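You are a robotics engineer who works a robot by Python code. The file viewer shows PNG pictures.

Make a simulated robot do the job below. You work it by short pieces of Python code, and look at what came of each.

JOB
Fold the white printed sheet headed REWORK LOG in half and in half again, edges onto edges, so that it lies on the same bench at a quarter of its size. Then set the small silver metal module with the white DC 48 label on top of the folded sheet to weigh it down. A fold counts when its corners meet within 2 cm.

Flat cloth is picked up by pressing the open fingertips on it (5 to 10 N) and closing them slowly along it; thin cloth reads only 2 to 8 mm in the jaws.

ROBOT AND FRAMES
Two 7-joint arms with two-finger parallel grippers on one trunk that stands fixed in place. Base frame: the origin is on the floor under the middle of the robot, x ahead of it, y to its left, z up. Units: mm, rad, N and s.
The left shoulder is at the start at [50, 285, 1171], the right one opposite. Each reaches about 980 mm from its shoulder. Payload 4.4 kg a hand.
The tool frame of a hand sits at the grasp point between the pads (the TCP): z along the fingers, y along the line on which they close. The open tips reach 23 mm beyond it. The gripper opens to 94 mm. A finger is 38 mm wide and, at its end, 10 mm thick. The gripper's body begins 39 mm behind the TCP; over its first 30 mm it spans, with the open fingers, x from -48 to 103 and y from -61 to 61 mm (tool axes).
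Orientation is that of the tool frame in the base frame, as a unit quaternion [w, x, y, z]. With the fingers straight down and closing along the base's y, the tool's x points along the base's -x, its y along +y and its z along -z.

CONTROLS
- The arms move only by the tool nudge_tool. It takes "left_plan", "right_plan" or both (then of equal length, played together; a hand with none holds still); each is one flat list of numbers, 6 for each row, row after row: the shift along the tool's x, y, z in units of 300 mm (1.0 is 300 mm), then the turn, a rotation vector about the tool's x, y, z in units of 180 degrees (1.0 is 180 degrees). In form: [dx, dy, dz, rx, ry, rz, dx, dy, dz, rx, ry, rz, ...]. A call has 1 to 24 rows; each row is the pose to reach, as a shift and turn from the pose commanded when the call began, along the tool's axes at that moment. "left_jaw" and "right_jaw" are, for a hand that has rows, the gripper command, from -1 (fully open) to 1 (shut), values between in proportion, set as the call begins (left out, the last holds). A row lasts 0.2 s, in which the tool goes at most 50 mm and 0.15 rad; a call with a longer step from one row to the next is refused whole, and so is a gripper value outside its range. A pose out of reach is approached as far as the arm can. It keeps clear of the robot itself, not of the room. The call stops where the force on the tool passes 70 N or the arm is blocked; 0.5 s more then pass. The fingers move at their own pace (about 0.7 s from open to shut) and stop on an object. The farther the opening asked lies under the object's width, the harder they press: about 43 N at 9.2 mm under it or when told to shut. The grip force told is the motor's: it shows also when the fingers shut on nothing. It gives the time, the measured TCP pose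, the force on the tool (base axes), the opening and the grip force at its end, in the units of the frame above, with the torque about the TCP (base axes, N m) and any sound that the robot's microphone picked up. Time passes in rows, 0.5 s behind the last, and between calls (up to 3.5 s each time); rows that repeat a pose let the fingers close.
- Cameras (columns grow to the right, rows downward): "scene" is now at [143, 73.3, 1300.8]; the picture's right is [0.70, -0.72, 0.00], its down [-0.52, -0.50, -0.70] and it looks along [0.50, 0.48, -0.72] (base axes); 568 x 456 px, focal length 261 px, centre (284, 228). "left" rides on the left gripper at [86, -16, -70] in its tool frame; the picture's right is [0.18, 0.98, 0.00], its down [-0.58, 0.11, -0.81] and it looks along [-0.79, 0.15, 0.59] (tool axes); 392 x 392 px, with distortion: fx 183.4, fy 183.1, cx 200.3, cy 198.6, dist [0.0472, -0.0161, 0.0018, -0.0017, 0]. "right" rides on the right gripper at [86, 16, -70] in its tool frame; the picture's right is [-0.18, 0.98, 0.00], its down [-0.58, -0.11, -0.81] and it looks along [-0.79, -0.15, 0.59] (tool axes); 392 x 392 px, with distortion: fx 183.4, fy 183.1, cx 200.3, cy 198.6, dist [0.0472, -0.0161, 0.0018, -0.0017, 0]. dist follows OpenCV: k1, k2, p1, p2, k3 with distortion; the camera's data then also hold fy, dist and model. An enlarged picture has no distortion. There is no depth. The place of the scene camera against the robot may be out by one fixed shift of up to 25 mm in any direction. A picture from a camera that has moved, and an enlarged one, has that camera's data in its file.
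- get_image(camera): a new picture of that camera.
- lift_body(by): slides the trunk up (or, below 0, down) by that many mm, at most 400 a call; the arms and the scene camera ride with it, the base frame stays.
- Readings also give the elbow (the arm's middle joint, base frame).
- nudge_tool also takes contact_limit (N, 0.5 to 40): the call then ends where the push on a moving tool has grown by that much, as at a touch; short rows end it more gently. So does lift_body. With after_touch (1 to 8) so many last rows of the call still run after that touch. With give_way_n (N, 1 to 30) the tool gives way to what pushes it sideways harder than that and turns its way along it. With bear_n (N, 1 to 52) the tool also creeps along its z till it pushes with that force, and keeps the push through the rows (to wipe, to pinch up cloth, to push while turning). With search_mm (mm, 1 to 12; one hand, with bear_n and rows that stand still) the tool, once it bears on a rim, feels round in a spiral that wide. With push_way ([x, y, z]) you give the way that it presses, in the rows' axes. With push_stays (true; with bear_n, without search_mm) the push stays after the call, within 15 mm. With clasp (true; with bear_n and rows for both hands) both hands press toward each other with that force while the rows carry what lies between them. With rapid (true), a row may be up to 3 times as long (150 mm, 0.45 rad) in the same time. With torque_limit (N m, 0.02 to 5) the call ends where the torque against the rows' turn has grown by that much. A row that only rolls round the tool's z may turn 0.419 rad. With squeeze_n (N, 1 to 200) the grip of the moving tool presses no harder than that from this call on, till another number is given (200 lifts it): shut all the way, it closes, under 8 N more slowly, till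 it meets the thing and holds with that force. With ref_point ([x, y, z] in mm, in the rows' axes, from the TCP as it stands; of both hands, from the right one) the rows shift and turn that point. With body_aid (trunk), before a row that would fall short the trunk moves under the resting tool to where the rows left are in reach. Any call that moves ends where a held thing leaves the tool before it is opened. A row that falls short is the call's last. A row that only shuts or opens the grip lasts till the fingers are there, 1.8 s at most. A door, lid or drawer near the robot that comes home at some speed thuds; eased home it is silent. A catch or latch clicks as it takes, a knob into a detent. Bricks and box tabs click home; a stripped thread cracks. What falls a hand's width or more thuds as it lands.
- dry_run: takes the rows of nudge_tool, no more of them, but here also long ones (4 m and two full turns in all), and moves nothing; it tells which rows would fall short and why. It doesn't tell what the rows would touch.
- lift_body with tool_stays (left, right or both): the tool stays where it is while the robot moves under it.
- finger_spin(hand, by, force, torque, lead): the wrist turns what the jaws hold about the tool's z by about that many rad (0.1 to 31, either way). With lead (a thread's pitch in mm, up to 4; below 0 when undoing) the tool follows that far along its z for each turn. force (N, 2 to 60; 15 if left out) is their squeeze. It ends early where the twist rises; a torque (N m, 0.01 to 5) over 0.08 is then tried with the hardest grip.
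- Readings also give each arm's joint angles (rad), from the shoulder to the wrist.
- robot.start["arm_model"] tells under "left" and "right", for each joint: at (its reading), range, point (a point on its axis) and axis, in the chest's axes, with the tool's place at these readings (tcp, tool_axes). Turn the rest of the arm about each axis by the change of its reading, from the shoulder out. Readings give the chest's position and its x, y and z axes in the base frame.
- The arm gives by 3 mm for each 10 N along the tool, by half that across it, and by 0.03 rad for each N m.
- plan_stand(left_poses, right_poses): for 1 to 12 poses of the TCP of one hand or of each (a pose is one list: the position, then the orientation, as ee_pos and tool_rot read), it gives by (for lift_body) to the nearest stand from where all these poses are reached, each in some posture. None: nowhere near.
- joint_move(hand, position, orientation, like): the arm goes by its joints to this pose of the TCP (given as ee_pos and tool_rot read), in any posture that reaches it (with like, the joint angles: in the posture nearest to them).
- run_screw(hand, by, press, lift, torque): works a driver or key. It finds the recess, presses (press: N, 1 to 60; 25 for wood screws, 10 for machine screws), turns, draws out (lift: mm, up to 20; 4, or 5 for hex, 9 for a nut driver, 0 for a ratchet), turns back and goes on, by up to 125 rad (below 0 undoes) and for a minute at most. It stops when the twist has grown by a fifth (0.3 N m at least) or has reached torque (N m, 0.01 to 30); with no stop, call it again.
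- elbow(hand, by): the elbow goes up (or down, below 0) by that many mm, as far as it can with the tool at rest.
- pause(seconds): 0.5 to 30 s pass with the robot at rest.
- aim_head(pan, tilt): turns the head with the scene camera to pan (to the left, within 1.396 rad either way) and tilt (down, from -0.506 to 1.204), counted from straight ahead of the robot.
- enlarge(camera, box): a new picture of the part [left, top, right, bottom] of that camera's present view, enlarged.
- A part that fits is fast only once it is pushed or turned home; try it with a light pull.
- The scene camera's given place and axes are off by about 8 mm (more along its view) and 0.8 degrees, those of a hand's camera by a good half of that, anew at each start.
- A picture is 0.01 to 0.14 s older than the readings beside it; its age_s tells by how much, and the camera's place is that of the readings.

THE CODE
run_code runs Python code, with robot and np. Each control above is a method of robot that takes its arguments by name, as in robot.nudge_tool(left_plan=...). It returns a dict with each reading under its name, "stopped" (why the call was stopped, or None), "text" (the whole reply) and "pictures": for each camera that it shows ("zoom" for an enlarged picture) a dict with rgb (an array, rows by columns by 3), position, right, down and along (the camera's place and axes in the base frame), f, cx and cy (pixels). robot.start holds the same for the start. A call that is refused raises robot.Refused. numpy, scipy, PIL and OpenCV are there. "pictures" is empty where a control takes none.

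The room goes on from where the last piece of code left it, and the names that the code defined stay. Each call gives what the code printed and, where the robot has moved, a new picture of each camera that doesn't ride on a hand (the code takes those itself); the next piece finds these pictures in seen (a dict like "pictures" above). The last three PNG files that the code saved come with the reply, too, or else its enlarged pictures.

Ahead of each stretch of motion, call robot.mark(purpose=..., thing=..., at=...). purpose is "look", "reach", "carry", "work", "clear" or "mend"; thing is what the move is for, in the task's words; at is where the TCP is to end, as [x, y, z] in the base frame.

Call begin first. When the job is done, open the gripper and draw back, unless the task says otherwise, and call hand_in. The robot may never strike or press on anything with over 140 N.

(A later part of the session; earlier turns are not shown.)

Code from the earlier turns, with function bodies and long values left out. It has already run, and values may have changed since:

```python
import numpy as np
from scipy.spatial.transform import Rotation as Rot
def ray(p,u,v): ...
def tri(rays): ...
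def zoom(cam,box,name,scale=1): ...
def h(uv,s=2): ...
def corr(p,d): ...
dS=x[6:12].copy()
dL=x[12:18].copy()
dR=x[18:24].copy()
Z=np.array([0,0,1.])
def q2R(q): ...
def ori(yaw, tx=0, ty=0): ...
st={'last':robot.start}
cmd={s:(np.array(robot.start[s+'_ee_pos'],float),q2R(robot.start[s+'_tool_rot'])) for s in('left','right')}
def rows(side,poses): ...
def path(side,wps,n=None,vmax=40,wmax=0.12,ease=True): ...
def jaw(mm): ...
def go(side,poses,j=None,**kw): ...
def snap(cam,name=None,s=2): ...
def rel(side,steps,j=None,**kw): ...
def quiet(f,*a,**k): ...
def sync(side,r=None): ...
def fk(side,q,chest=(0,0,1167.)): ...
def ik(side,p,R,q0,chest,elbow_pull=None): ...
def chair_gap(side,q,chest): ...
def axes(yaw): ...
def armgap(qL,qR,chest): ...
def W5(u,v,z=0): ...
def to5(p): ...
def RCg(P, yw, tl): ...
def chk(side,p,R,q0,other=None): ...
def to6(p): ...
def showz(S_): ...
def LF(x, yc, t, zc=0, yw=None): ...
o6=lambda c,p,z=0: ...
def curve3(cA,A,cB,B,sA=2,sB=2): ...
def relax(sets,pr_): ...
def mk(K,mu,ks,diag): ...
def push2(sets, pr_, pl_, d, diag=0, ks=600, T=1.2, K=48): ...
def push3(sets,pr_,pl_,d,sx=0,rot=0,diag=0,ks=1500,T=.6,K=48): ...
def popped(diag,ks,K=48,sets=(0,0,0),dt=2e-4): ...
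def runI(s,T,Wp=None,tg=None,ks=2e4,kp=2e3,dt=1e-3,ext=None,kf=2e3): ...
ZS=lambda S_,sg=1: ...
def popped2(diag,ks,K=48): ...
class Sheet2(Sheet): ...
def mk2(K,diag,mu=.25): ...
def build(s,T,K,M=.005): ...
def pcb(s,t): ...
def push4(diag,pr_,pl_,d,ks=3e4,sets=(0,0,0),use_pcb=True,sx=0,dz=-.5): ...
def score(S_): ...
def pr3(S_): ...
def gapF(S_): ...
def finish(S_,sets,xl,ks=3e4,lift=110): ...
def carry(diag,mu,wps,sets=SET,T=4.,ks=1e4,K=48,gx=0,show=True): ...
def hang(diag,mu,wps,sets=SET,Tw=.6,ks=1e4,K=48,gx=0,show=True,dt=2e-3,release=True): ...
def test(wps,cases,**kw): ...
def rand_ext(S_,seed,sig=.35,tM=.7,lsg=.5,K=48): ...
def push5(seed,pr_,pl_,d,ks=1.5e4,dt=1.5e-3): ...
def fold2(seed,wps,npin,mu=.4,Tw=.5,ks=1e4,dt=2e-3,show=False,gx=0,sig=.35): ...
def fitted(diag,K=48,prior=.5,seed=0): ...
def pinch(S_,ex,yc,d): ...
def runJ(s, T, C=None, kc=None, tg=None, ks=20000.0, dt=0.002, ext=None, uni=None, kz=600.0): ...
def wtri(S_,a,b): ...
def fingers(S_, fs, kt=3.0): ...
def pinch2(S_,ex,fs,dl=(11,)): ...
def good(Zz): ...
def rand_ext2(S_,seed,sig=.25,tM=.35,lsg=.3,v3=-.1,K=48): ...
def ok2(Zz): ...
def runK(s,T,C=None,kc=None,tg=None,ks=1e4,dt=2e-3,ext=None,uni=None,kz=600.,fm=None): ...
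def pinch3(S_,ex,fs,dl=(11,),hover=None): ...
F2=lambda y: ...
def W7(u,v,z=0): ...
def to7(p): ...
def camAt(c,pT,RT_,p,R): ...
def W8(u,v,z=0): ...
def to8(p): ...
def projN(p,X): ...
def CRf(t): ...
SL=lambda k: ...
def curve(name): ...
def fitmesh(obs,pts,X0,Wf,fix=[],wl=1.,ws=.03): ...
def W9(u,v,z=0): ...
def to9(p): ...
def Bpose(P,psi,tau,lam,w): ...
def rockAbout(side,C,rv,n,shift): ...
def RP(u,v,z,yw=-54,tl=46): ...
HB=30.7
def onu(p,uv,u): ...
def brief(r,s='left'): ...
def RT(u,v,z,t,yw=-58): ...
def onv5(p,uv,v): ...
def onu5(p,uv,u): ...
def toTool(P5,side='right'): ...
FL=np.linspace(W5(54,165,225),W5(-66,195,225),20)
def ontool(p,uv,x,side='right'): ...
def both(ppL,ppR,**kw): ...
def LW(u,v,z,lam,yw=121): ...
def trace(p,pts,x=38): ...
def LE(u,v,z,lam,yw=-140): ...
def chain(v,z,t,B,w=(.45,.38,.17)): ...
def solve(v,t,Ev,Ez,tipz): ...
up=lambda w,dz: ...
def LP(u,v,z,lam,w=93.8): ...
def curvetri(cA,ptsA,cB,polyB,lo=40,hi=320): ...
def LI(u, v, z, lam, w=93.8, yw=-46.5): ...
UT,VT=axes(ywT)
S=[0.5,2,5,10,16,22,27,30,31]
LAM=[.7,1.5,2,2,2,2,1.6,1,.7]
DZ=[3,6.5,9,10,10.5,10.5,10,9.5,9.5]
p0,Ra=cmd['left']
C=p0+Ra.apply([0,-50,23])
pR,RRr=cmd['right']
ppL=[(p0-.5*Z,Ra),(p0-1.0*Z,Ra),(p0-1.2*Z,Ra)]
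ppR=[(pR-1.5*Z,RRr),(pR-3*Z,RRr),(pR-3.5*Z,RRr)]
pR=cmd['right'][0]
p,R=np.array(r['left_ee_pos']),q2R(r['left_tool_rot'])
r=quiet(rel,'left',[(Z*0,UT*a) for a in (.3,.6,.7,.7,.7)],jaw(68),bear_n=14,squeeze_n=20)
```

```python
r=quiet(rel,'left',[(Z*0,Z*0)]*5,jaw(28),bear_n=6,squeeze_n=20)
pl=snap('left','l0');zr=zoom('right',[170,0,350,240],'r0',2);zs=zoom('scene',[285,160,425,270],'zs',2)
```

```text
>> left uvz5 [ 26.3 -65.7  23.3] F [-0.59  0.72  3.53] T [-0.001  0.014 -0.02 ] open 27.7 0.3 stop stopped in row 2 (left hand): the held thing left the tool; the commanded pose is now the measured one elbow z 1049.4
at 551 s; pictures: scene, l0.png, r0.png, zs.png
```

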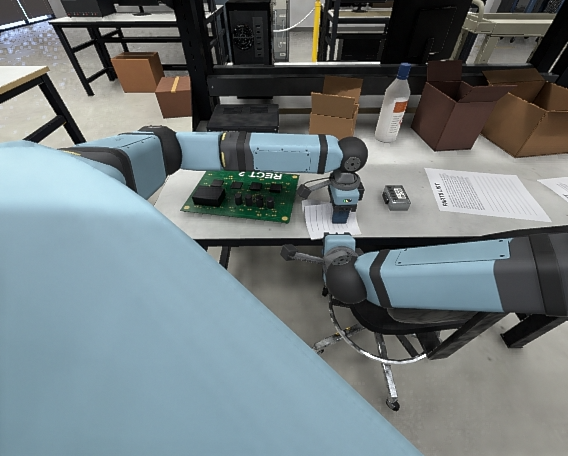

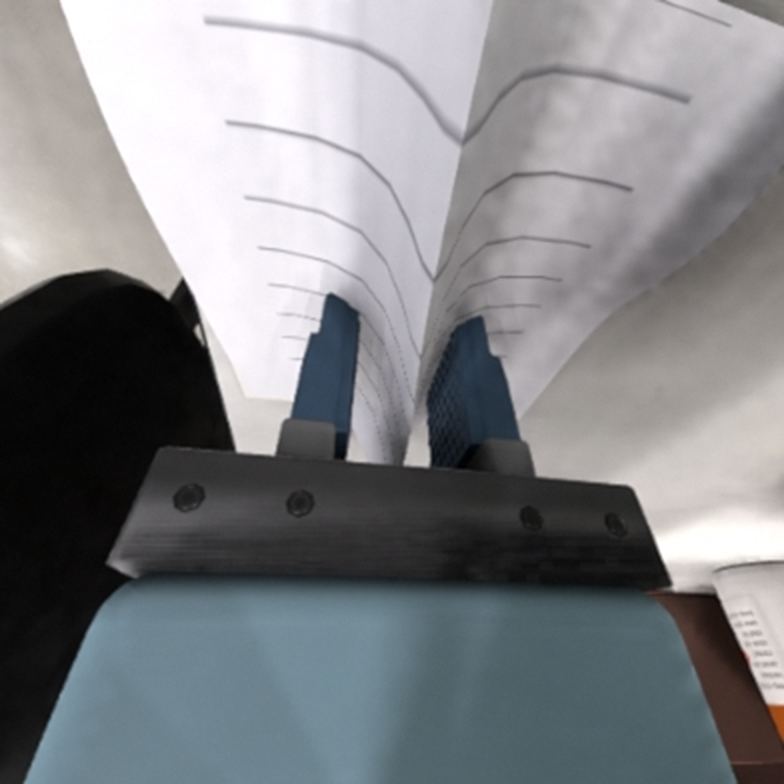

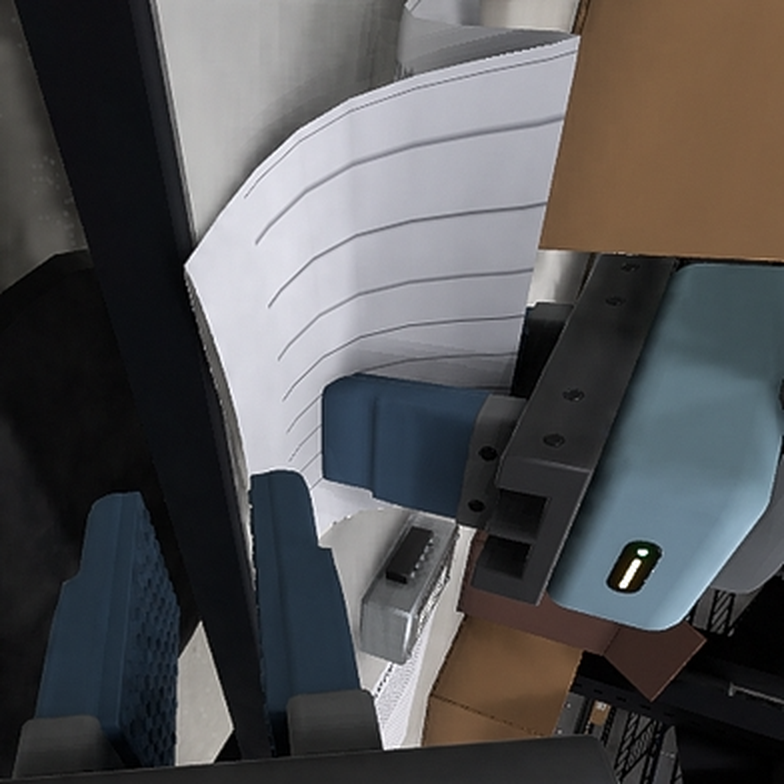

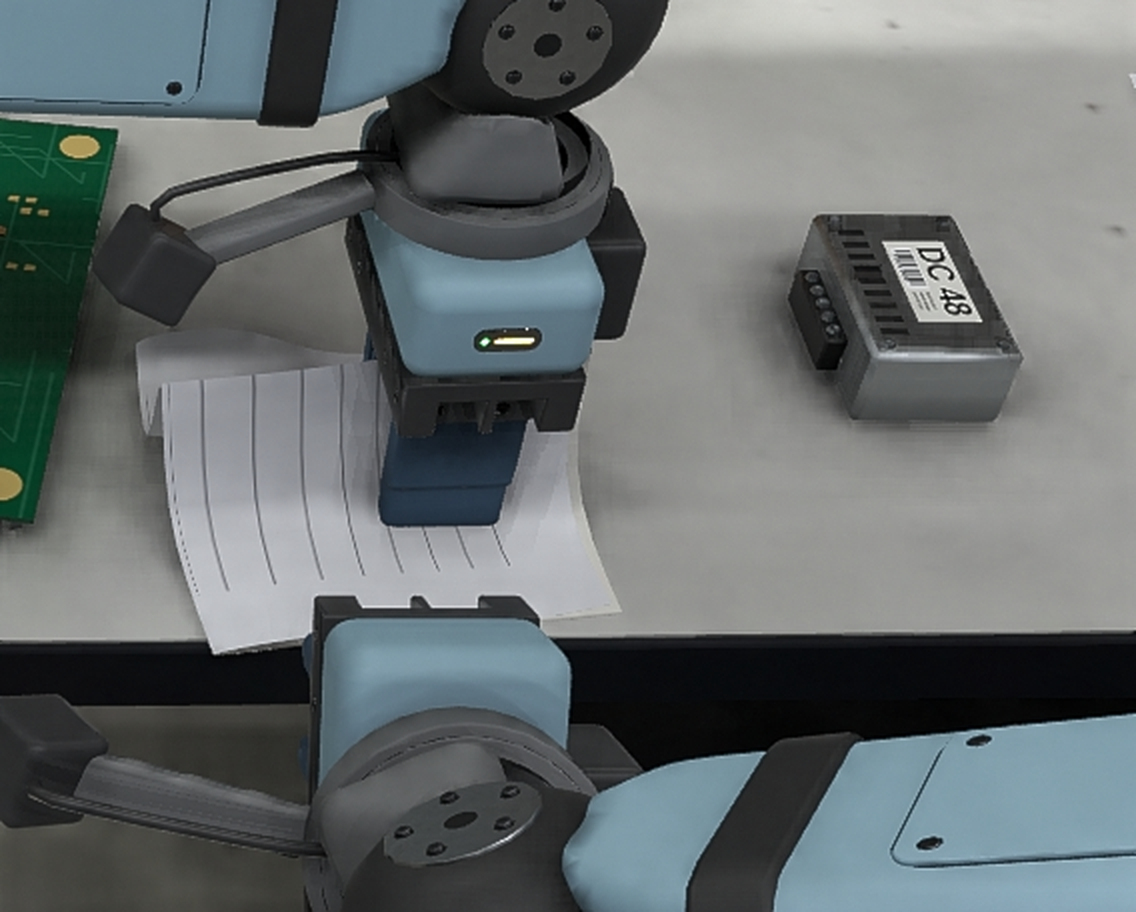

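```python
sync('left')
r=quiet(rel,'left',[(Z*z,Z*0) for z in(1,3,7,11,14,15,15)],1.0,squeeze_n=20)
sync('left')
pl=snap('left','l0');zr=zoom('right',[170,0,370,240],'r0',2);zs=zoom('scene',[285,160,425,270],'zs',2)
```

```text
>> left uvz5 [ 24.2 -67.4  38.5] F [-0.31 -0.39  0.1 ] T [-0.036  0.003 -0.01 ] open 4.3 22.3 stop None elbow z 1054.3
at 554 s; pictures: scene, l0.png, r0.png, zs.png
```

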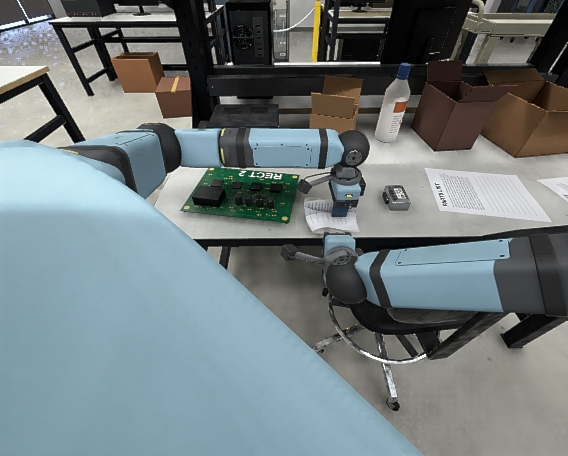

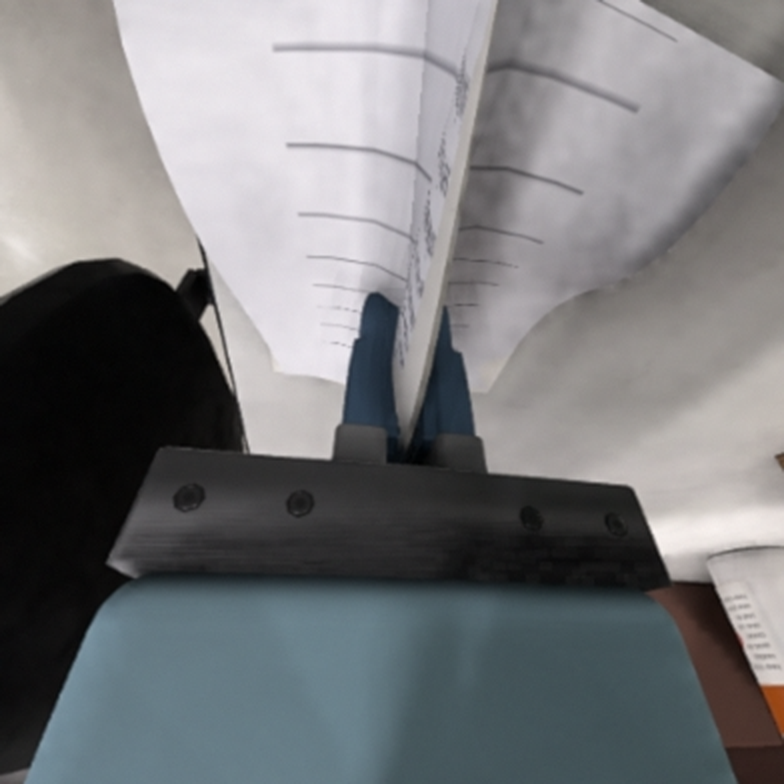

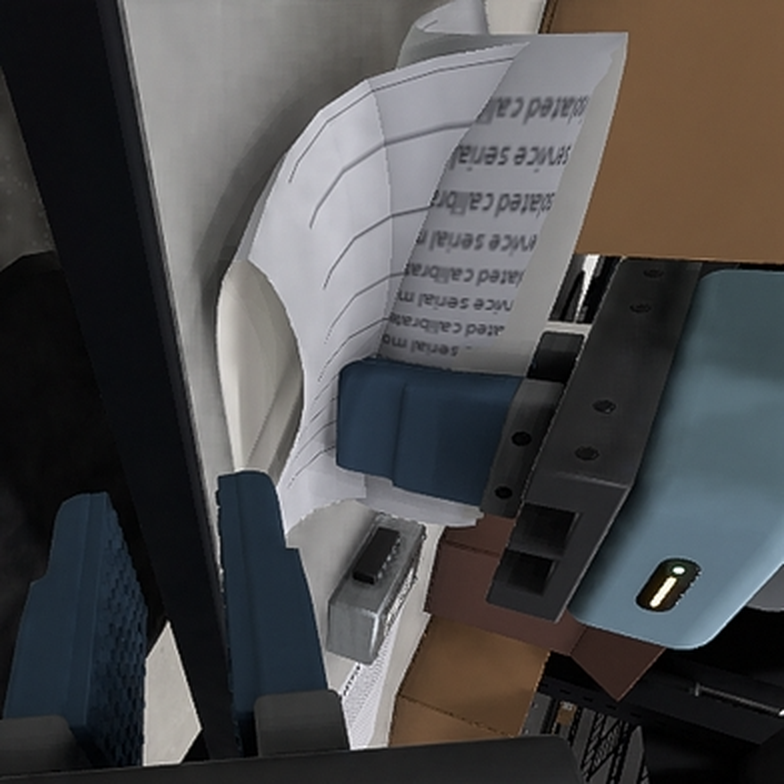

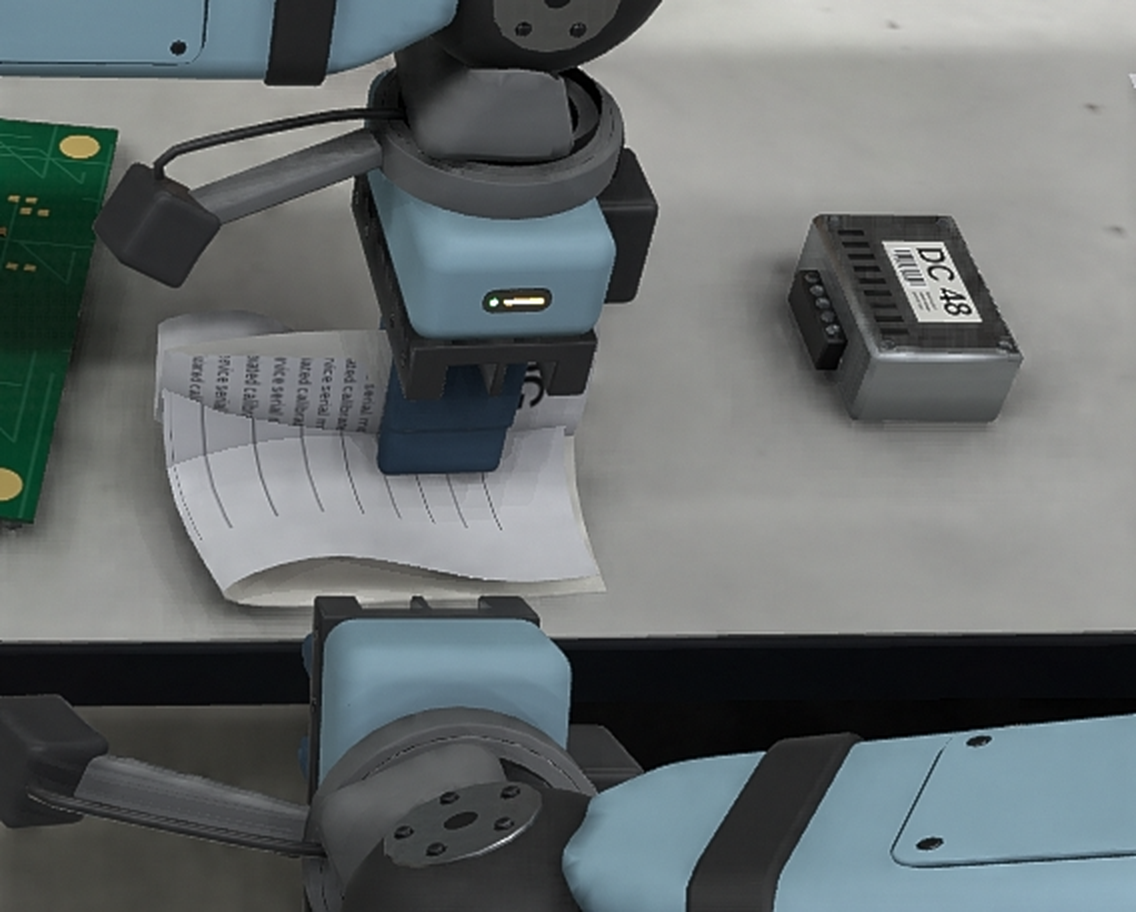

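```python
yaw6=-46;U6,V6=axes(yaw6);O6=W5(-35,-100,0)
def W6(u,v,z=0): return O6+u*U6+v*V6+z*Z
def to6(p): d=np.array(p)-O6;return np.array([d@U6,d@V6,d[2]])
r=st['last'];ch=np.array(r['chest position']);qL=np.array(r['left_joint angles']);qR=np.array(r['right_joint angles'])
def dry2(PL,PR):
    n=max(len(PL),len(PR));PL=PL+[PL[-1]]*(n-len(PL));PR=PR+[PR[-1]]*(n-len(PR))
    return robot.dry_run(left_plan=rows('left',PL),right_plan=rows('right',PR))['text']
for tl,yw in[(46,-52),(54,-50),(57,-48)]:
    Rp=RCg(W6(22,11,4),yw,tl);Rh=(Rp[0]+40*Z-20*V6,Rp[1]);q2=ik('right',*Rp,qR,ch)
    for s,ln in[(95,0),(82,0),(72,0),(72,-8),(72,8)]:
        Lp=(W6(s,48,HB+4),ori(-46,0,ln));q1=ik('left',*Lp,qL,ch)
        t=dry2([(W6(150,60,110),ori(-46)),(W6(150,60,110),ori(-46)),(Lp[0]+40*Z,Lp[1]),Lp],[Rh,Rp])
        print(tl,s,ln,'wrist u',to6(Lp[0]+Lp[1].apply([0,0,-162]))[0].round(),'gap',armgap(q1,q2,ch).round(),'chair',chair_gap('right',q2,ch).round(),t[:230].replace('\n',' | '))
```

```text
46 95 0 wrist u 95.0 gap 153.0 chair 116.0 every row is in reach
46 82 0 wrist u 82.0 gap 154.0 chair 116.0 every row is in reach
46 72 0 wrist u 72.0 gap 154.0 chair 116.0 every row is in reach
46 72 -8 wrist u 49.0 gap 153.0 chair 116.0 every row is in reach
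46 72 8 wrist u 95.0 gap 153.0 chair 116.0 every row is in reach
54 95 0 wrist u 95.0 gap 167.0 chair 113.0 every row is in reach
54 82 0 wrist u 82.0 gap 168.0 chair 113.0 every row is in reach
54 72 0 wrist u 72.0 gap 169.0 chair 113.0 every row is in reach
54 72 -8 wrist u 49.0 gap 168.0 chair 113.0 every row is in reach
54 72 8 wrist u 95.0 gap 168.0 chair 113.0 every row is in reach
57 95 0 wrist u 95.0 gap 172.0 chair 110.0 every row is in reach
57 82 0 wrist u 82.0 gap 173.0 chair 110.0 every row is in reach
57 72 0 wrist u 72.0 gap 173.0 chair 110.0 every row is in reach
57 72 -8 wrist u 49.0 gap 172.0 chair 110.0 every row is in reach
57 72 8 wrist u 95.0 gap 172.0 chair 110.0 every row is in reach
at 554 s; pictures: scene
```

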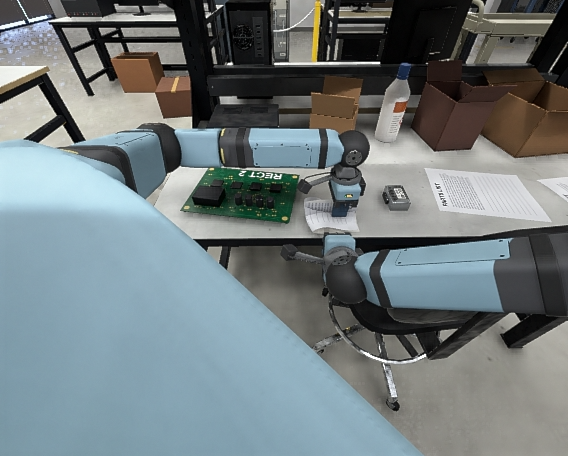

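```python
def R6l(t,yaw=yaw6): return Rot.from_rotvec(np.radians(-t)*axes(yaw)[0])*ori(yaw)
def brief(r,s='left'):
    T=np.array(r[s+'_torque']);F=np.array(r.get(s+'_mean force',r[s+'_force']))
    print('>>',s,'uvz6',to6(r[s+'_ee_pos']).round(1),'F',np.round([F@U6,F@V6,F[2]],2),'T',np.round([T@U6,T@V6,T[2]],3),'open',r[s+'_opening'],r[s+'_finger_force'],'stop',r['stopped'],'elbow z',r[s+'_elbow'][2],('chair %d'%chair_gap('right',r['right_joint angles'],np.array(r['chest position'])) if s=='right' else ''))
X,e=tri([ray(corr(zr,dR),*h((627,33))),ray(corr(zs,dS),*h((160,351)))]);p,R=cmd['left'];print('crest end in tool',R.inv().apply(X-p).round(1),e,to6(p).round(1))
print(dry2([(W6(150,60,110),ori(-46)),(W6(22,11,HB+4),ori(-46))],[RCg(W6(22,11,4),-50,54)])[:300])
wp=[(W6(70,30,70),R6l(0,-43)),(W6(80,34,100),R6l(8,-44)),(W6(86,38,104),R6l(35)),(W6(88,39,84),R6l(62))]
pp=path('left',wp,vmax=16,wmax=0.11);print(len(pp))
q=qL.copy();Rw=RCg(W6(22,-45,75),-50,52);qw=ik('right',*Rw,qR,ch)
for p,R in pp[2::4]+[pp[-1],(W6(88,65,39),R6l(60)),(W6(88,115,55),R6l(50))]:
    q=chk('left',p,R,q,qw);w=fk('left',q,ch)[0];print('   flap',np.linalg.norm(FL-w[5],axis=1).min().round(),'elbow',to5(w[3]).round())
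print(dry2(pp+[(W6(88,65,39),R6l(60))],[Rw]))
```

```text
crest end in tool [ 81.4  -1.  -26.5] [1.3, 1.3] [61.8 27.3 38.5]
every row is in reach
16
[ 32. -64.  70.] err 0.0 chair 240.0 arms 159.0 q [ 1.06  0.9  -1.19  1.78  1.27 -1.61  0.06] wrist [ 32. -64. 232.]
   flap 230.0 elbow [-365. -113.  222.]
[ 44. -57. 102.] err 0.0 chair 245.0 arms 201.0 q [ 1.08  0.86 -1.1   1.63  1.56 -1.7  -0.06] wrist [ 39.  -9. 257.]
   flap 178.0 elbow [-347. -110.  221.]
[ 48. -54. 103.] err 0.0 chair 246.0 arms 208.0 q [ 1.03  0.79 -1.02  1.44  1.86 -1.82 -0.16] wrist [ 39.  48. 229.]
   flap 118.0 elbow [-327. -113.  201.]
[ 49. -53.  86.] err 0.0 chair 243.0 arms 197.0 q [ 0.97  0.72 -0.97  1.24  2.11 -1.93 -0.21] wrist [ 37.  86. 167.]
   flap 99.0 elbow [-305. -123.  173.]
[ 49. -53.  84.] err 0.0 chair 243.0 arms 196.0 q [ 0.96  0.71 -0.97  1.22  2.13 -1.95 -0.21] wrist [ 37.  89. 160.]
   flap 101.0 elbow [-302. -124.  170.]
[ 47. -28.  39.] err 0.0 chair 260.0 arms 195.0 q [ 0.97  0.67 -1.01  1.08  2.05 -1.96 -0.35] wrist [ 35. 112. 120.]
   flap 119.0 elbow [-284. -126.  164.]
[43. 22. 55.] err 0.0 chair 309.0 arms 219.0 q [ 1.06  0.66 -1.05  0.99  1.91 -1.95 -0.44] wrist [ 32. 146. 159.]
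   flap 70.0 elbow [-272. -113.  192.]
every row is in reach
at 554 s; pictures: scene
```

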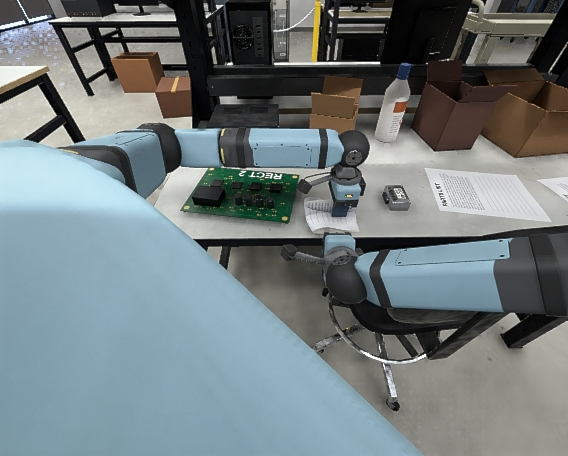

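```python
robot.mark(purpose='work',thing='REWORK LOG sheet: lay the second fold flat',at=W6(82,65,39).tolist())
wp=[(W6(66,29,70),R6l(0,-43)),(W6(74,33,100),R6l(8,-44)),(W6(80,37,104),R6l(35)),(W6(82,38,86),R6l(62))]
ppL=path('left',wp,vmax=16,wmax=0.105);Rw=RCg(W6(22,-62,72),-50,52)
ppR=path('right',[Rw],n=len(ppL))
r=both(ppL,ppR,right_jaw=1.0)
pl=snap('left','l');zr=zoom('right',[150,0,370,240],'zr',2);zs=zoom('scene',[285,150,425,260],'zs',2)
```

```text
>> left uvz6 [83.7 38.1 86.6] F [-0.14 -0.   -0.4 ] T [ 0.057 -0.027  0.01 ] open 4.3 22.2 stop None elbow z 1026.8 
>> right uvz6 [ 21.6 -73.4  93.7] F [-1.27 -0.02 -0.2 ] T [ 0.035 -0.006  0.01 ] open 0.0 14.1 stop None elbow z 1206.9 chair 164
arm gap 218.0
at 558 s; pictures: scene, l.png, zr.png, zs.png
```

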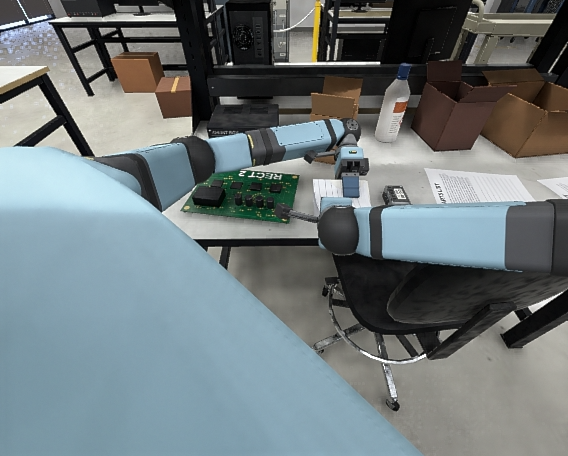

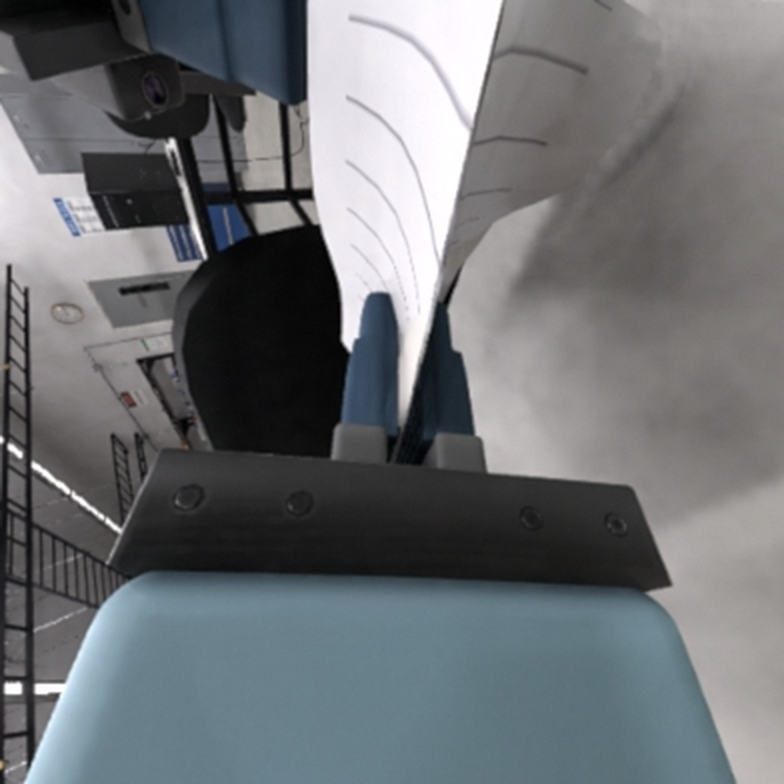

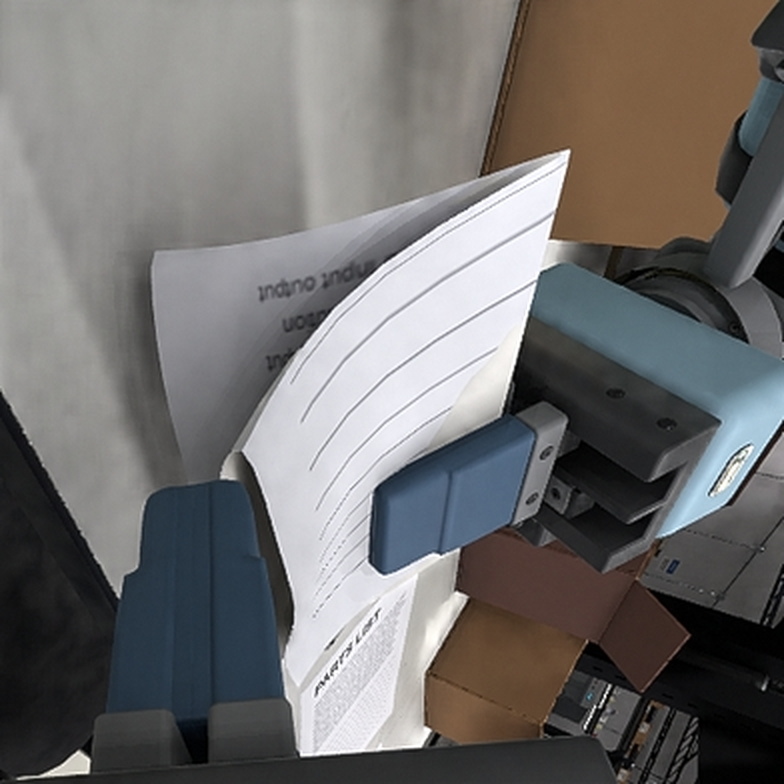

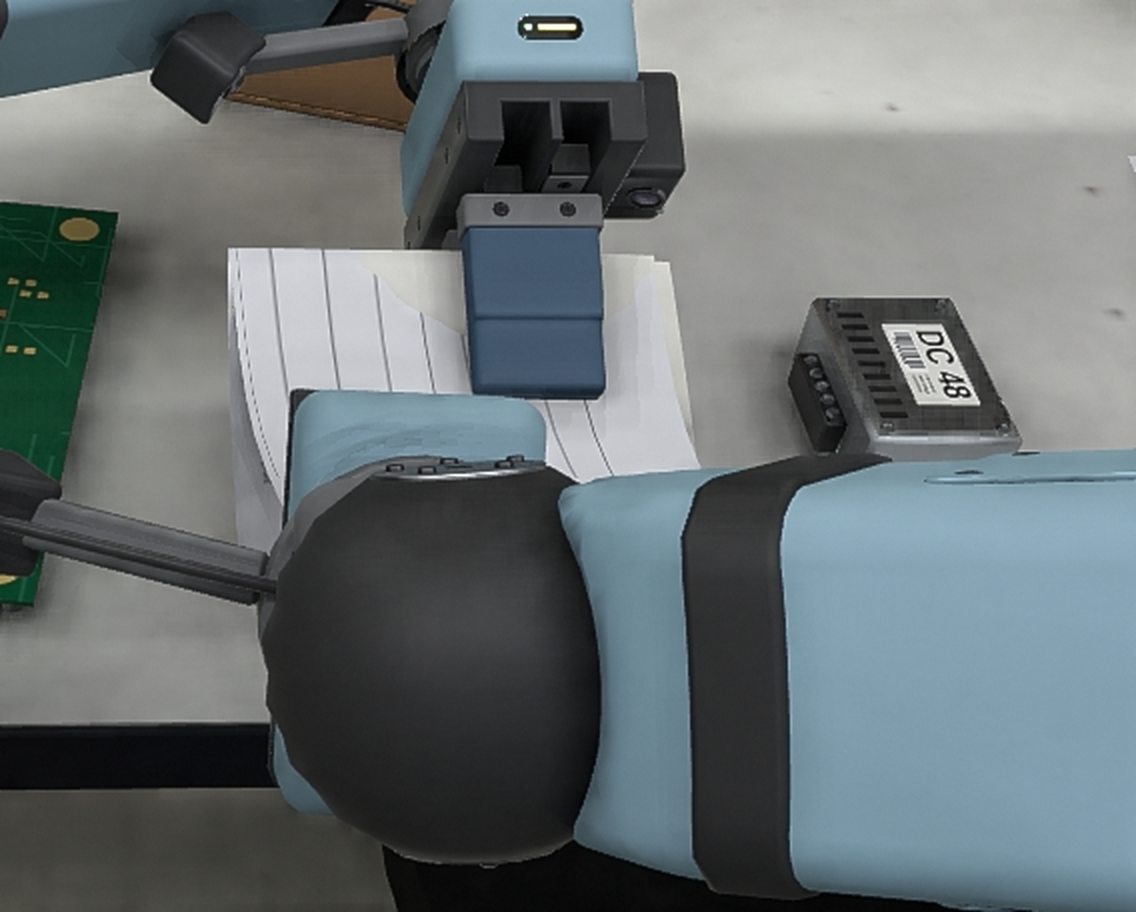

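```python
def onu6(p,uv,u):
    o,d=ray(p,*h(uv));t=(u-(o-O6)@U6)/(d@U6);return to6(o+t*d)
cr=corr(zr,dR);cs=corr(zs,dS);cl=corr(pl,dL)
X,e=tri([ray(cr,*h((570,150))),ray(cs,*h((229,249)))]);print('crest end',to6(X).round(1),e)
for u in (0,4,8):
    print(u,'upper',[onu6(cr,uv,u)[1:].round().tolist() for uv in[(570,150),(480,183),(400,240),(340,300),(290,365),(232,452)]])
    print('  lower',[onu6(cr,uv,u)[1:].round().tolist() for uv in[(470,183),(400,205),(300,233),(220,246),(155,250)]])
for n,a,b in[('l2',(349,18),(304,422)),('l3',(346,96),(310,470)),('l4',(346,160),(316,512)),('l5',(347,208),(320,541)),('low corner',(662,40),(155,250))]:
    X,e=tri([ray(cl,*h(a)),ray(cr,*h(b))]);print(n,to6(X).round(1),e)
zl=zoom('left',[130,0,392,230],'zl',2)
```

```text
crest end [  1.2  62.6 102.9] [1.6, 1.6]
0 upper [[56.0, 104.0], [40.0, 91.0], [15.0, 85.0], [-8.0, 84.0], [-29.0, 86.0], [-53.0, 90.0]]
  lower [[40.0, 89.0], [29.0, 78.0], [14.0, 61.0], [6.0, 44.0], [1.0, 28.0]]
4 upper [[66.0, 101.0], [49.0, 88.0], [23.0, 81.0], [-2.0, 80.0], [-24.0, 82.0], [-50.0, 86.0]]
  lower [[49.0, 85.0], [37.0, 74.0], [22.0, 56.0], [13.0, 38.0], [8.0, 20.0]]
8 upper [[76.0, 99.0], [58.0, 84.0], [30.0, 78.0], [5.0, 77.0], [-19.0, 79.0], [-46.0, 83.0]]
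  lower [[58.0, 82.0], [46.0, 70.0], [30.0, 51.0], [20.0, 32.0], [15.0, 13.0]]
l2 [ 21.1 -19.9  81.4] [0.2, 0.2]
l3 [ 35.6 -19.1  81.4] [0.4, 0.4]
l4 [ 50.7 -17.9  81. ] [0.2, 0.2]
l5 [ 64.1 -16.2  80.4] [0.3, 0.3]
low corner [ 9.5 15.  13. ] [1.3, 1.3]
at 558 s; pictures: zl.png
```

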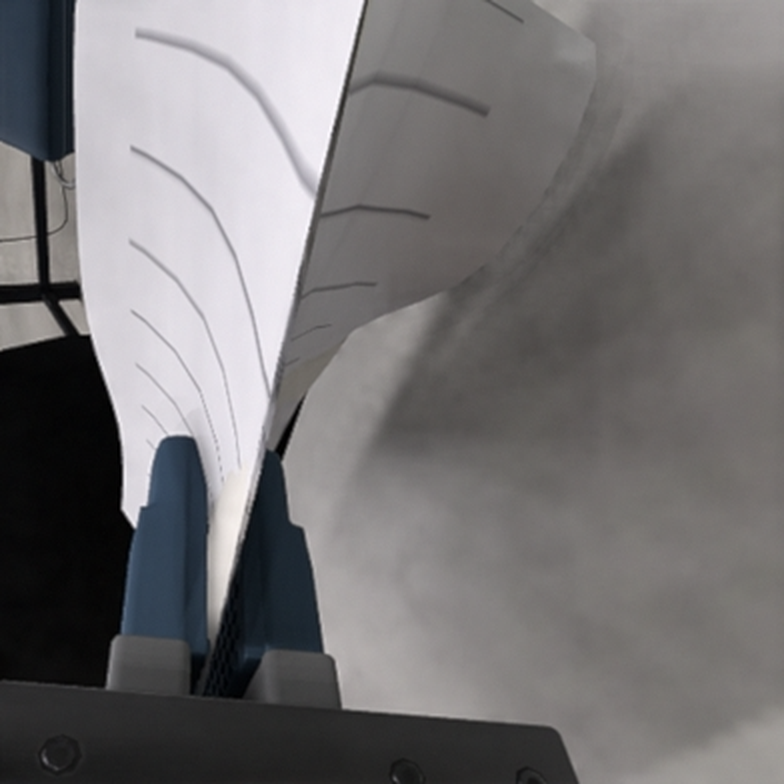

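```python
def RQ(u,v,z,yw=-49,tl=53): return RCg(W6(u,v,z),yw,tl)
LL=[(37,85,62),(34,82,62),(30,78,62),(28,74,62),(31,70.5,62),(37,68,62),(44,64.5,62),(51,60.5,61.5),(58,55.5,61),(64,50,60.5),(69,44.5,60),(72,41,60),(73,40,60)]
ppL=[(W6(81,v,z),R6l(t)) for v,z,t in LL]
ppR=[RQ(22,v,z) for v,z in[(-62,77),(-62,86),(-60,93),(-55,96),(-48,96),(-40,94),(-31,91),(-22,87),(-14,82),(-8,76),(-3,70),(0,65),(1,63)]]
r=both(ppL,ppR)
pl=snap('left','l');zr=zoom('right',[130,0,370,240],'zr',2);zs=zoom('scene',[285,150,425,260],'zs',2)
```

```text
>> left uvz6 [82.6 73.5 41.5] F [ 0.51 -0.91  0.3 ] T [ 0.014  0.014 -0.02 ] open 4.4 22.0 stop None elbow z 1024.2 
>> right uvz6 [ 19.8 -12.1  85.7] F [ 0.43 -0.13 -0.7 ] T [0.021 0.007 0.01 ] open 0.0 14.3 stop None elbow z 1194.6 chair 146
arm gap 170.0
at 561 s; pictures: scene, l.png, zr.png, zs.png
```

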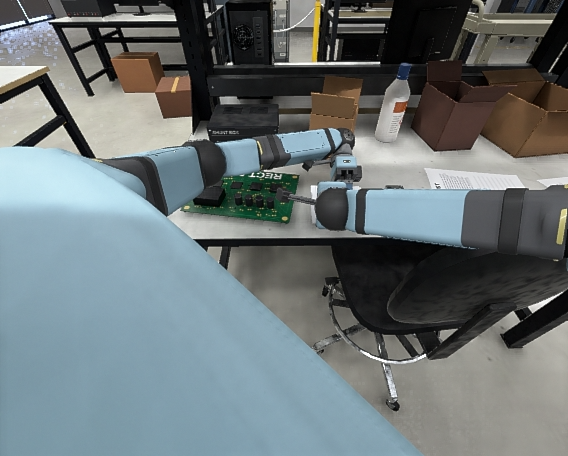

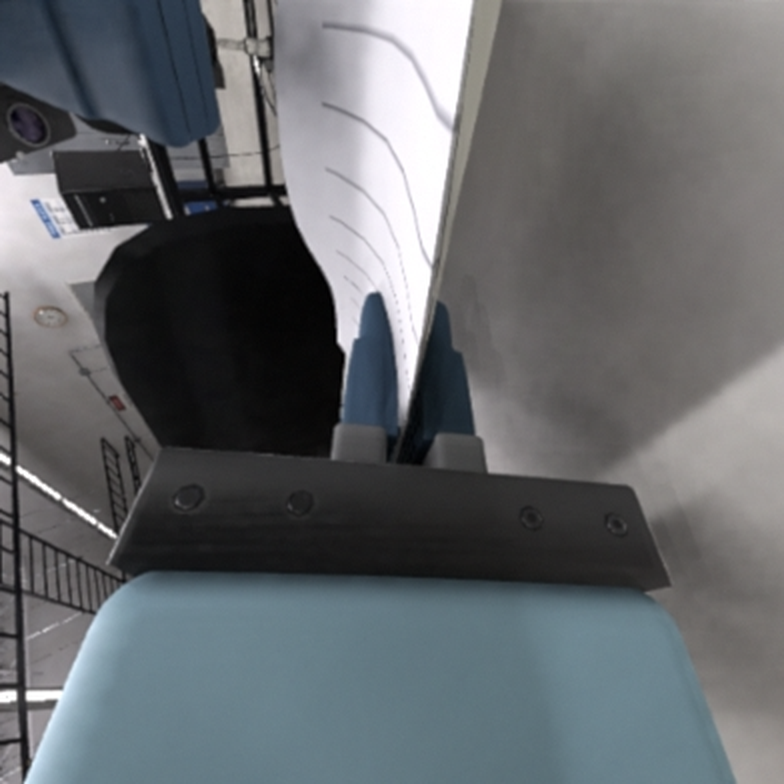

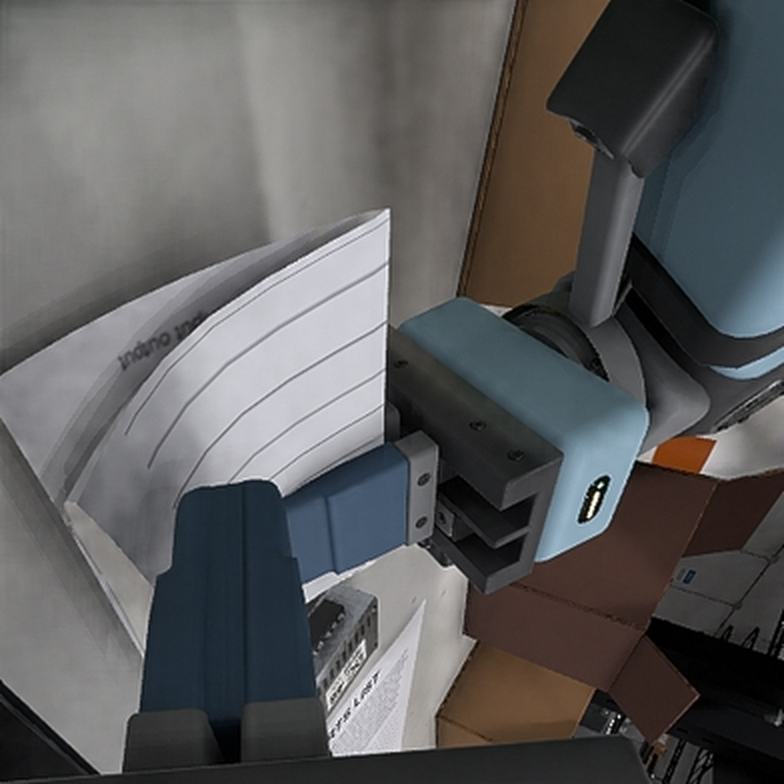

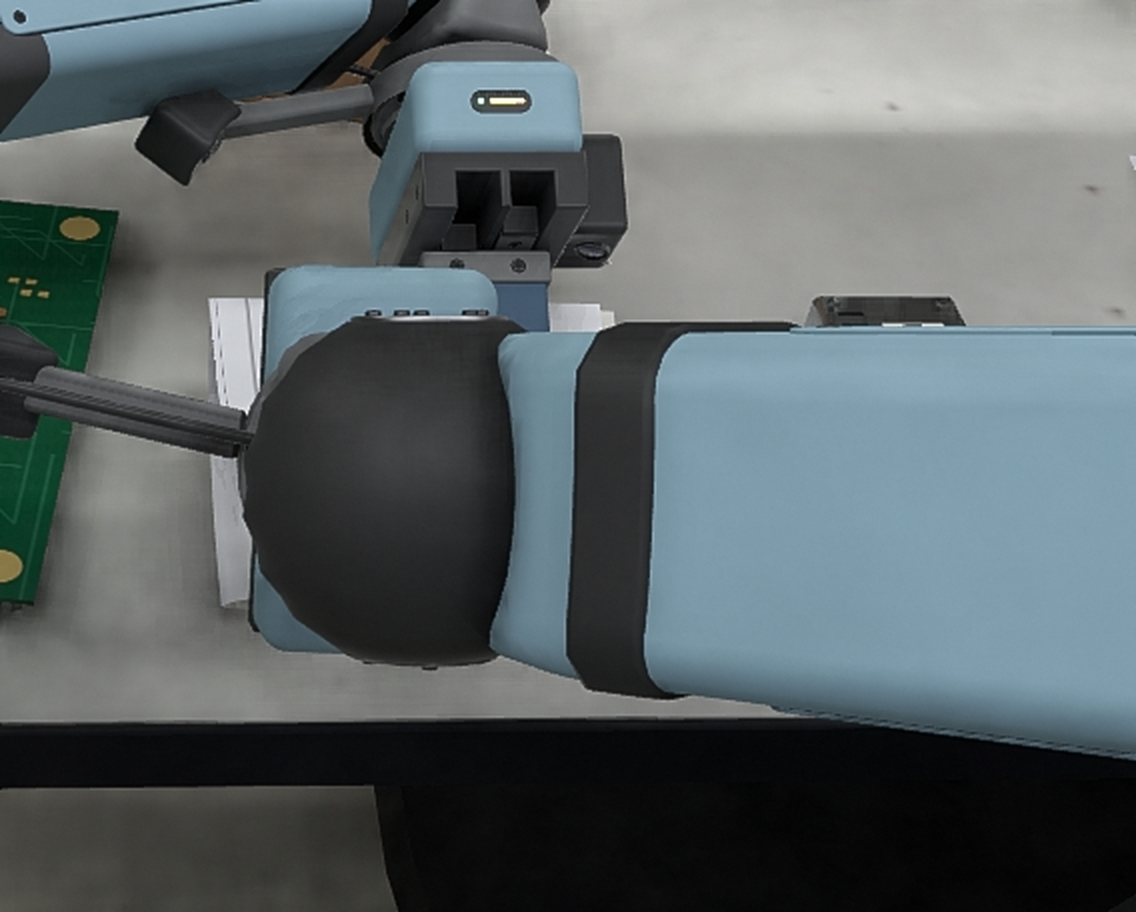

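```python
cr=corr(zr,dR);cs=corr(zs,dS);cl=corr(pl,dL)
X,e=tri([ray(cr,*h((388,209))),ray(cs,*h((207,298)))]);print('crest end',to6(X).round(1),e)
for u in (0,4):
    print(u,'upper',[onu6(cr,uv,u)[1:].round().tolist() for uv in[(388,209),(300,245),(220,300),(160,360),(110,430),(65,505)]])
    print('  lower',[onu6(cr,uv,u)[1:].round().tolist() for uv in[(280,238),(200,271),(100,318),(0,378)]])
for n,a,b in[('l2',(323,24),(149,468)),('l3',(322,103),(175,508))]:
    X,e=tri([ray(cl,*h(a)),ray(cr,*h(b))]);print(n,to6(X).round(1),e)
zr2=zoom('right',[90,70,230,210],'zr2',2);zs2=zoom('scene',[300,200,330,230],'zs2',2)
```

```text
crest end [-1.3 89.9 63.1] [2.1, 2.1]
0 upper [[90.0, 61.0], [71.0, 49.0], [46.0, 44.0], [24.0, 45.0], [2.0, 50.0], [-17.0, 57.0]]
  lower [[73.0, 42.0], [56.0, 30.0], [33.0, 18.0], [6.0, 10.0]]
4 upper [[98.0, 56.0], [79.0, 43.0], [52.0, 38.0], [28.0, 39.0], [5.0, 45.0], [-15.0, 52.0]]
  lower [[81.0, 36.0], [63.0, 24.0], [38.0, 11.0], [10.0, 3.0]]
l2 [21.2 13.2 41.1] [0.1, 0.1]
l3 [35.5 15.3 42.1] [0.0, 0.0]
at 561 s; pictures: zr2.png, zs2.png
```

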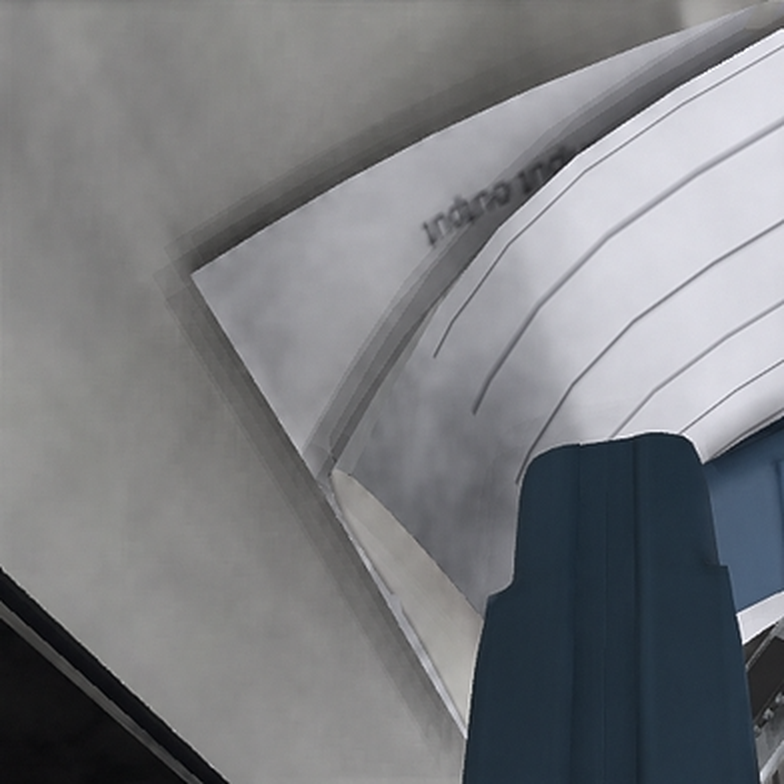

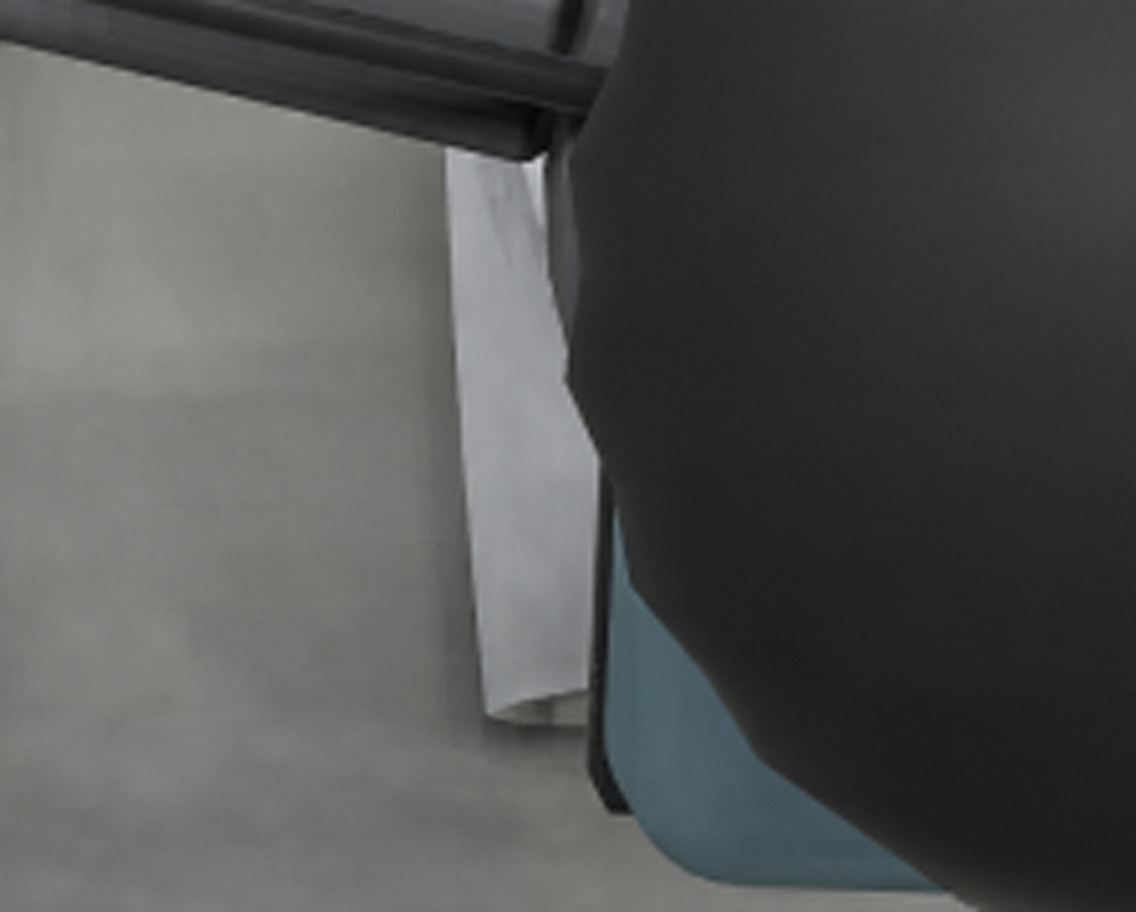

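```python
robot.mark(purpose='work',thing='REWORK LOG sheet: press the second fold shut and hold it',at=RQ(22,14,8)[0].tolist())
r=quiet(go,'right',[RQ(22,v,z) for v,z in[(3,60),(7,55),(9,48),(9,41),(8.5,34),(9,27),(10.5,21),(12.5,16)]]);brief(r,'left')
pl=snap('left','l');zr=zoom('right',[110,0,350,240],'zr',2);zs=zoom('scene',[285,170,405,250],'zs',2)
```

```text
>> right uvz6 [22.6 -0.1 38.3] F [ 0.71 -0.41  1.7 ] T [0.014 0.    0.01 ] open 0.0 13.6 stop None elbow z 1140.6 chair 114
>> left uvz6 [82.4 73.6 39.7] F [-0.56 -0.58  0.  ] T [ 0.043 -0.013 -0.03 ] open 4.4 22.4 stop None elbow z 1022.0
at 563 s; pictures: scene, l.png, zr.png, zs.png
```

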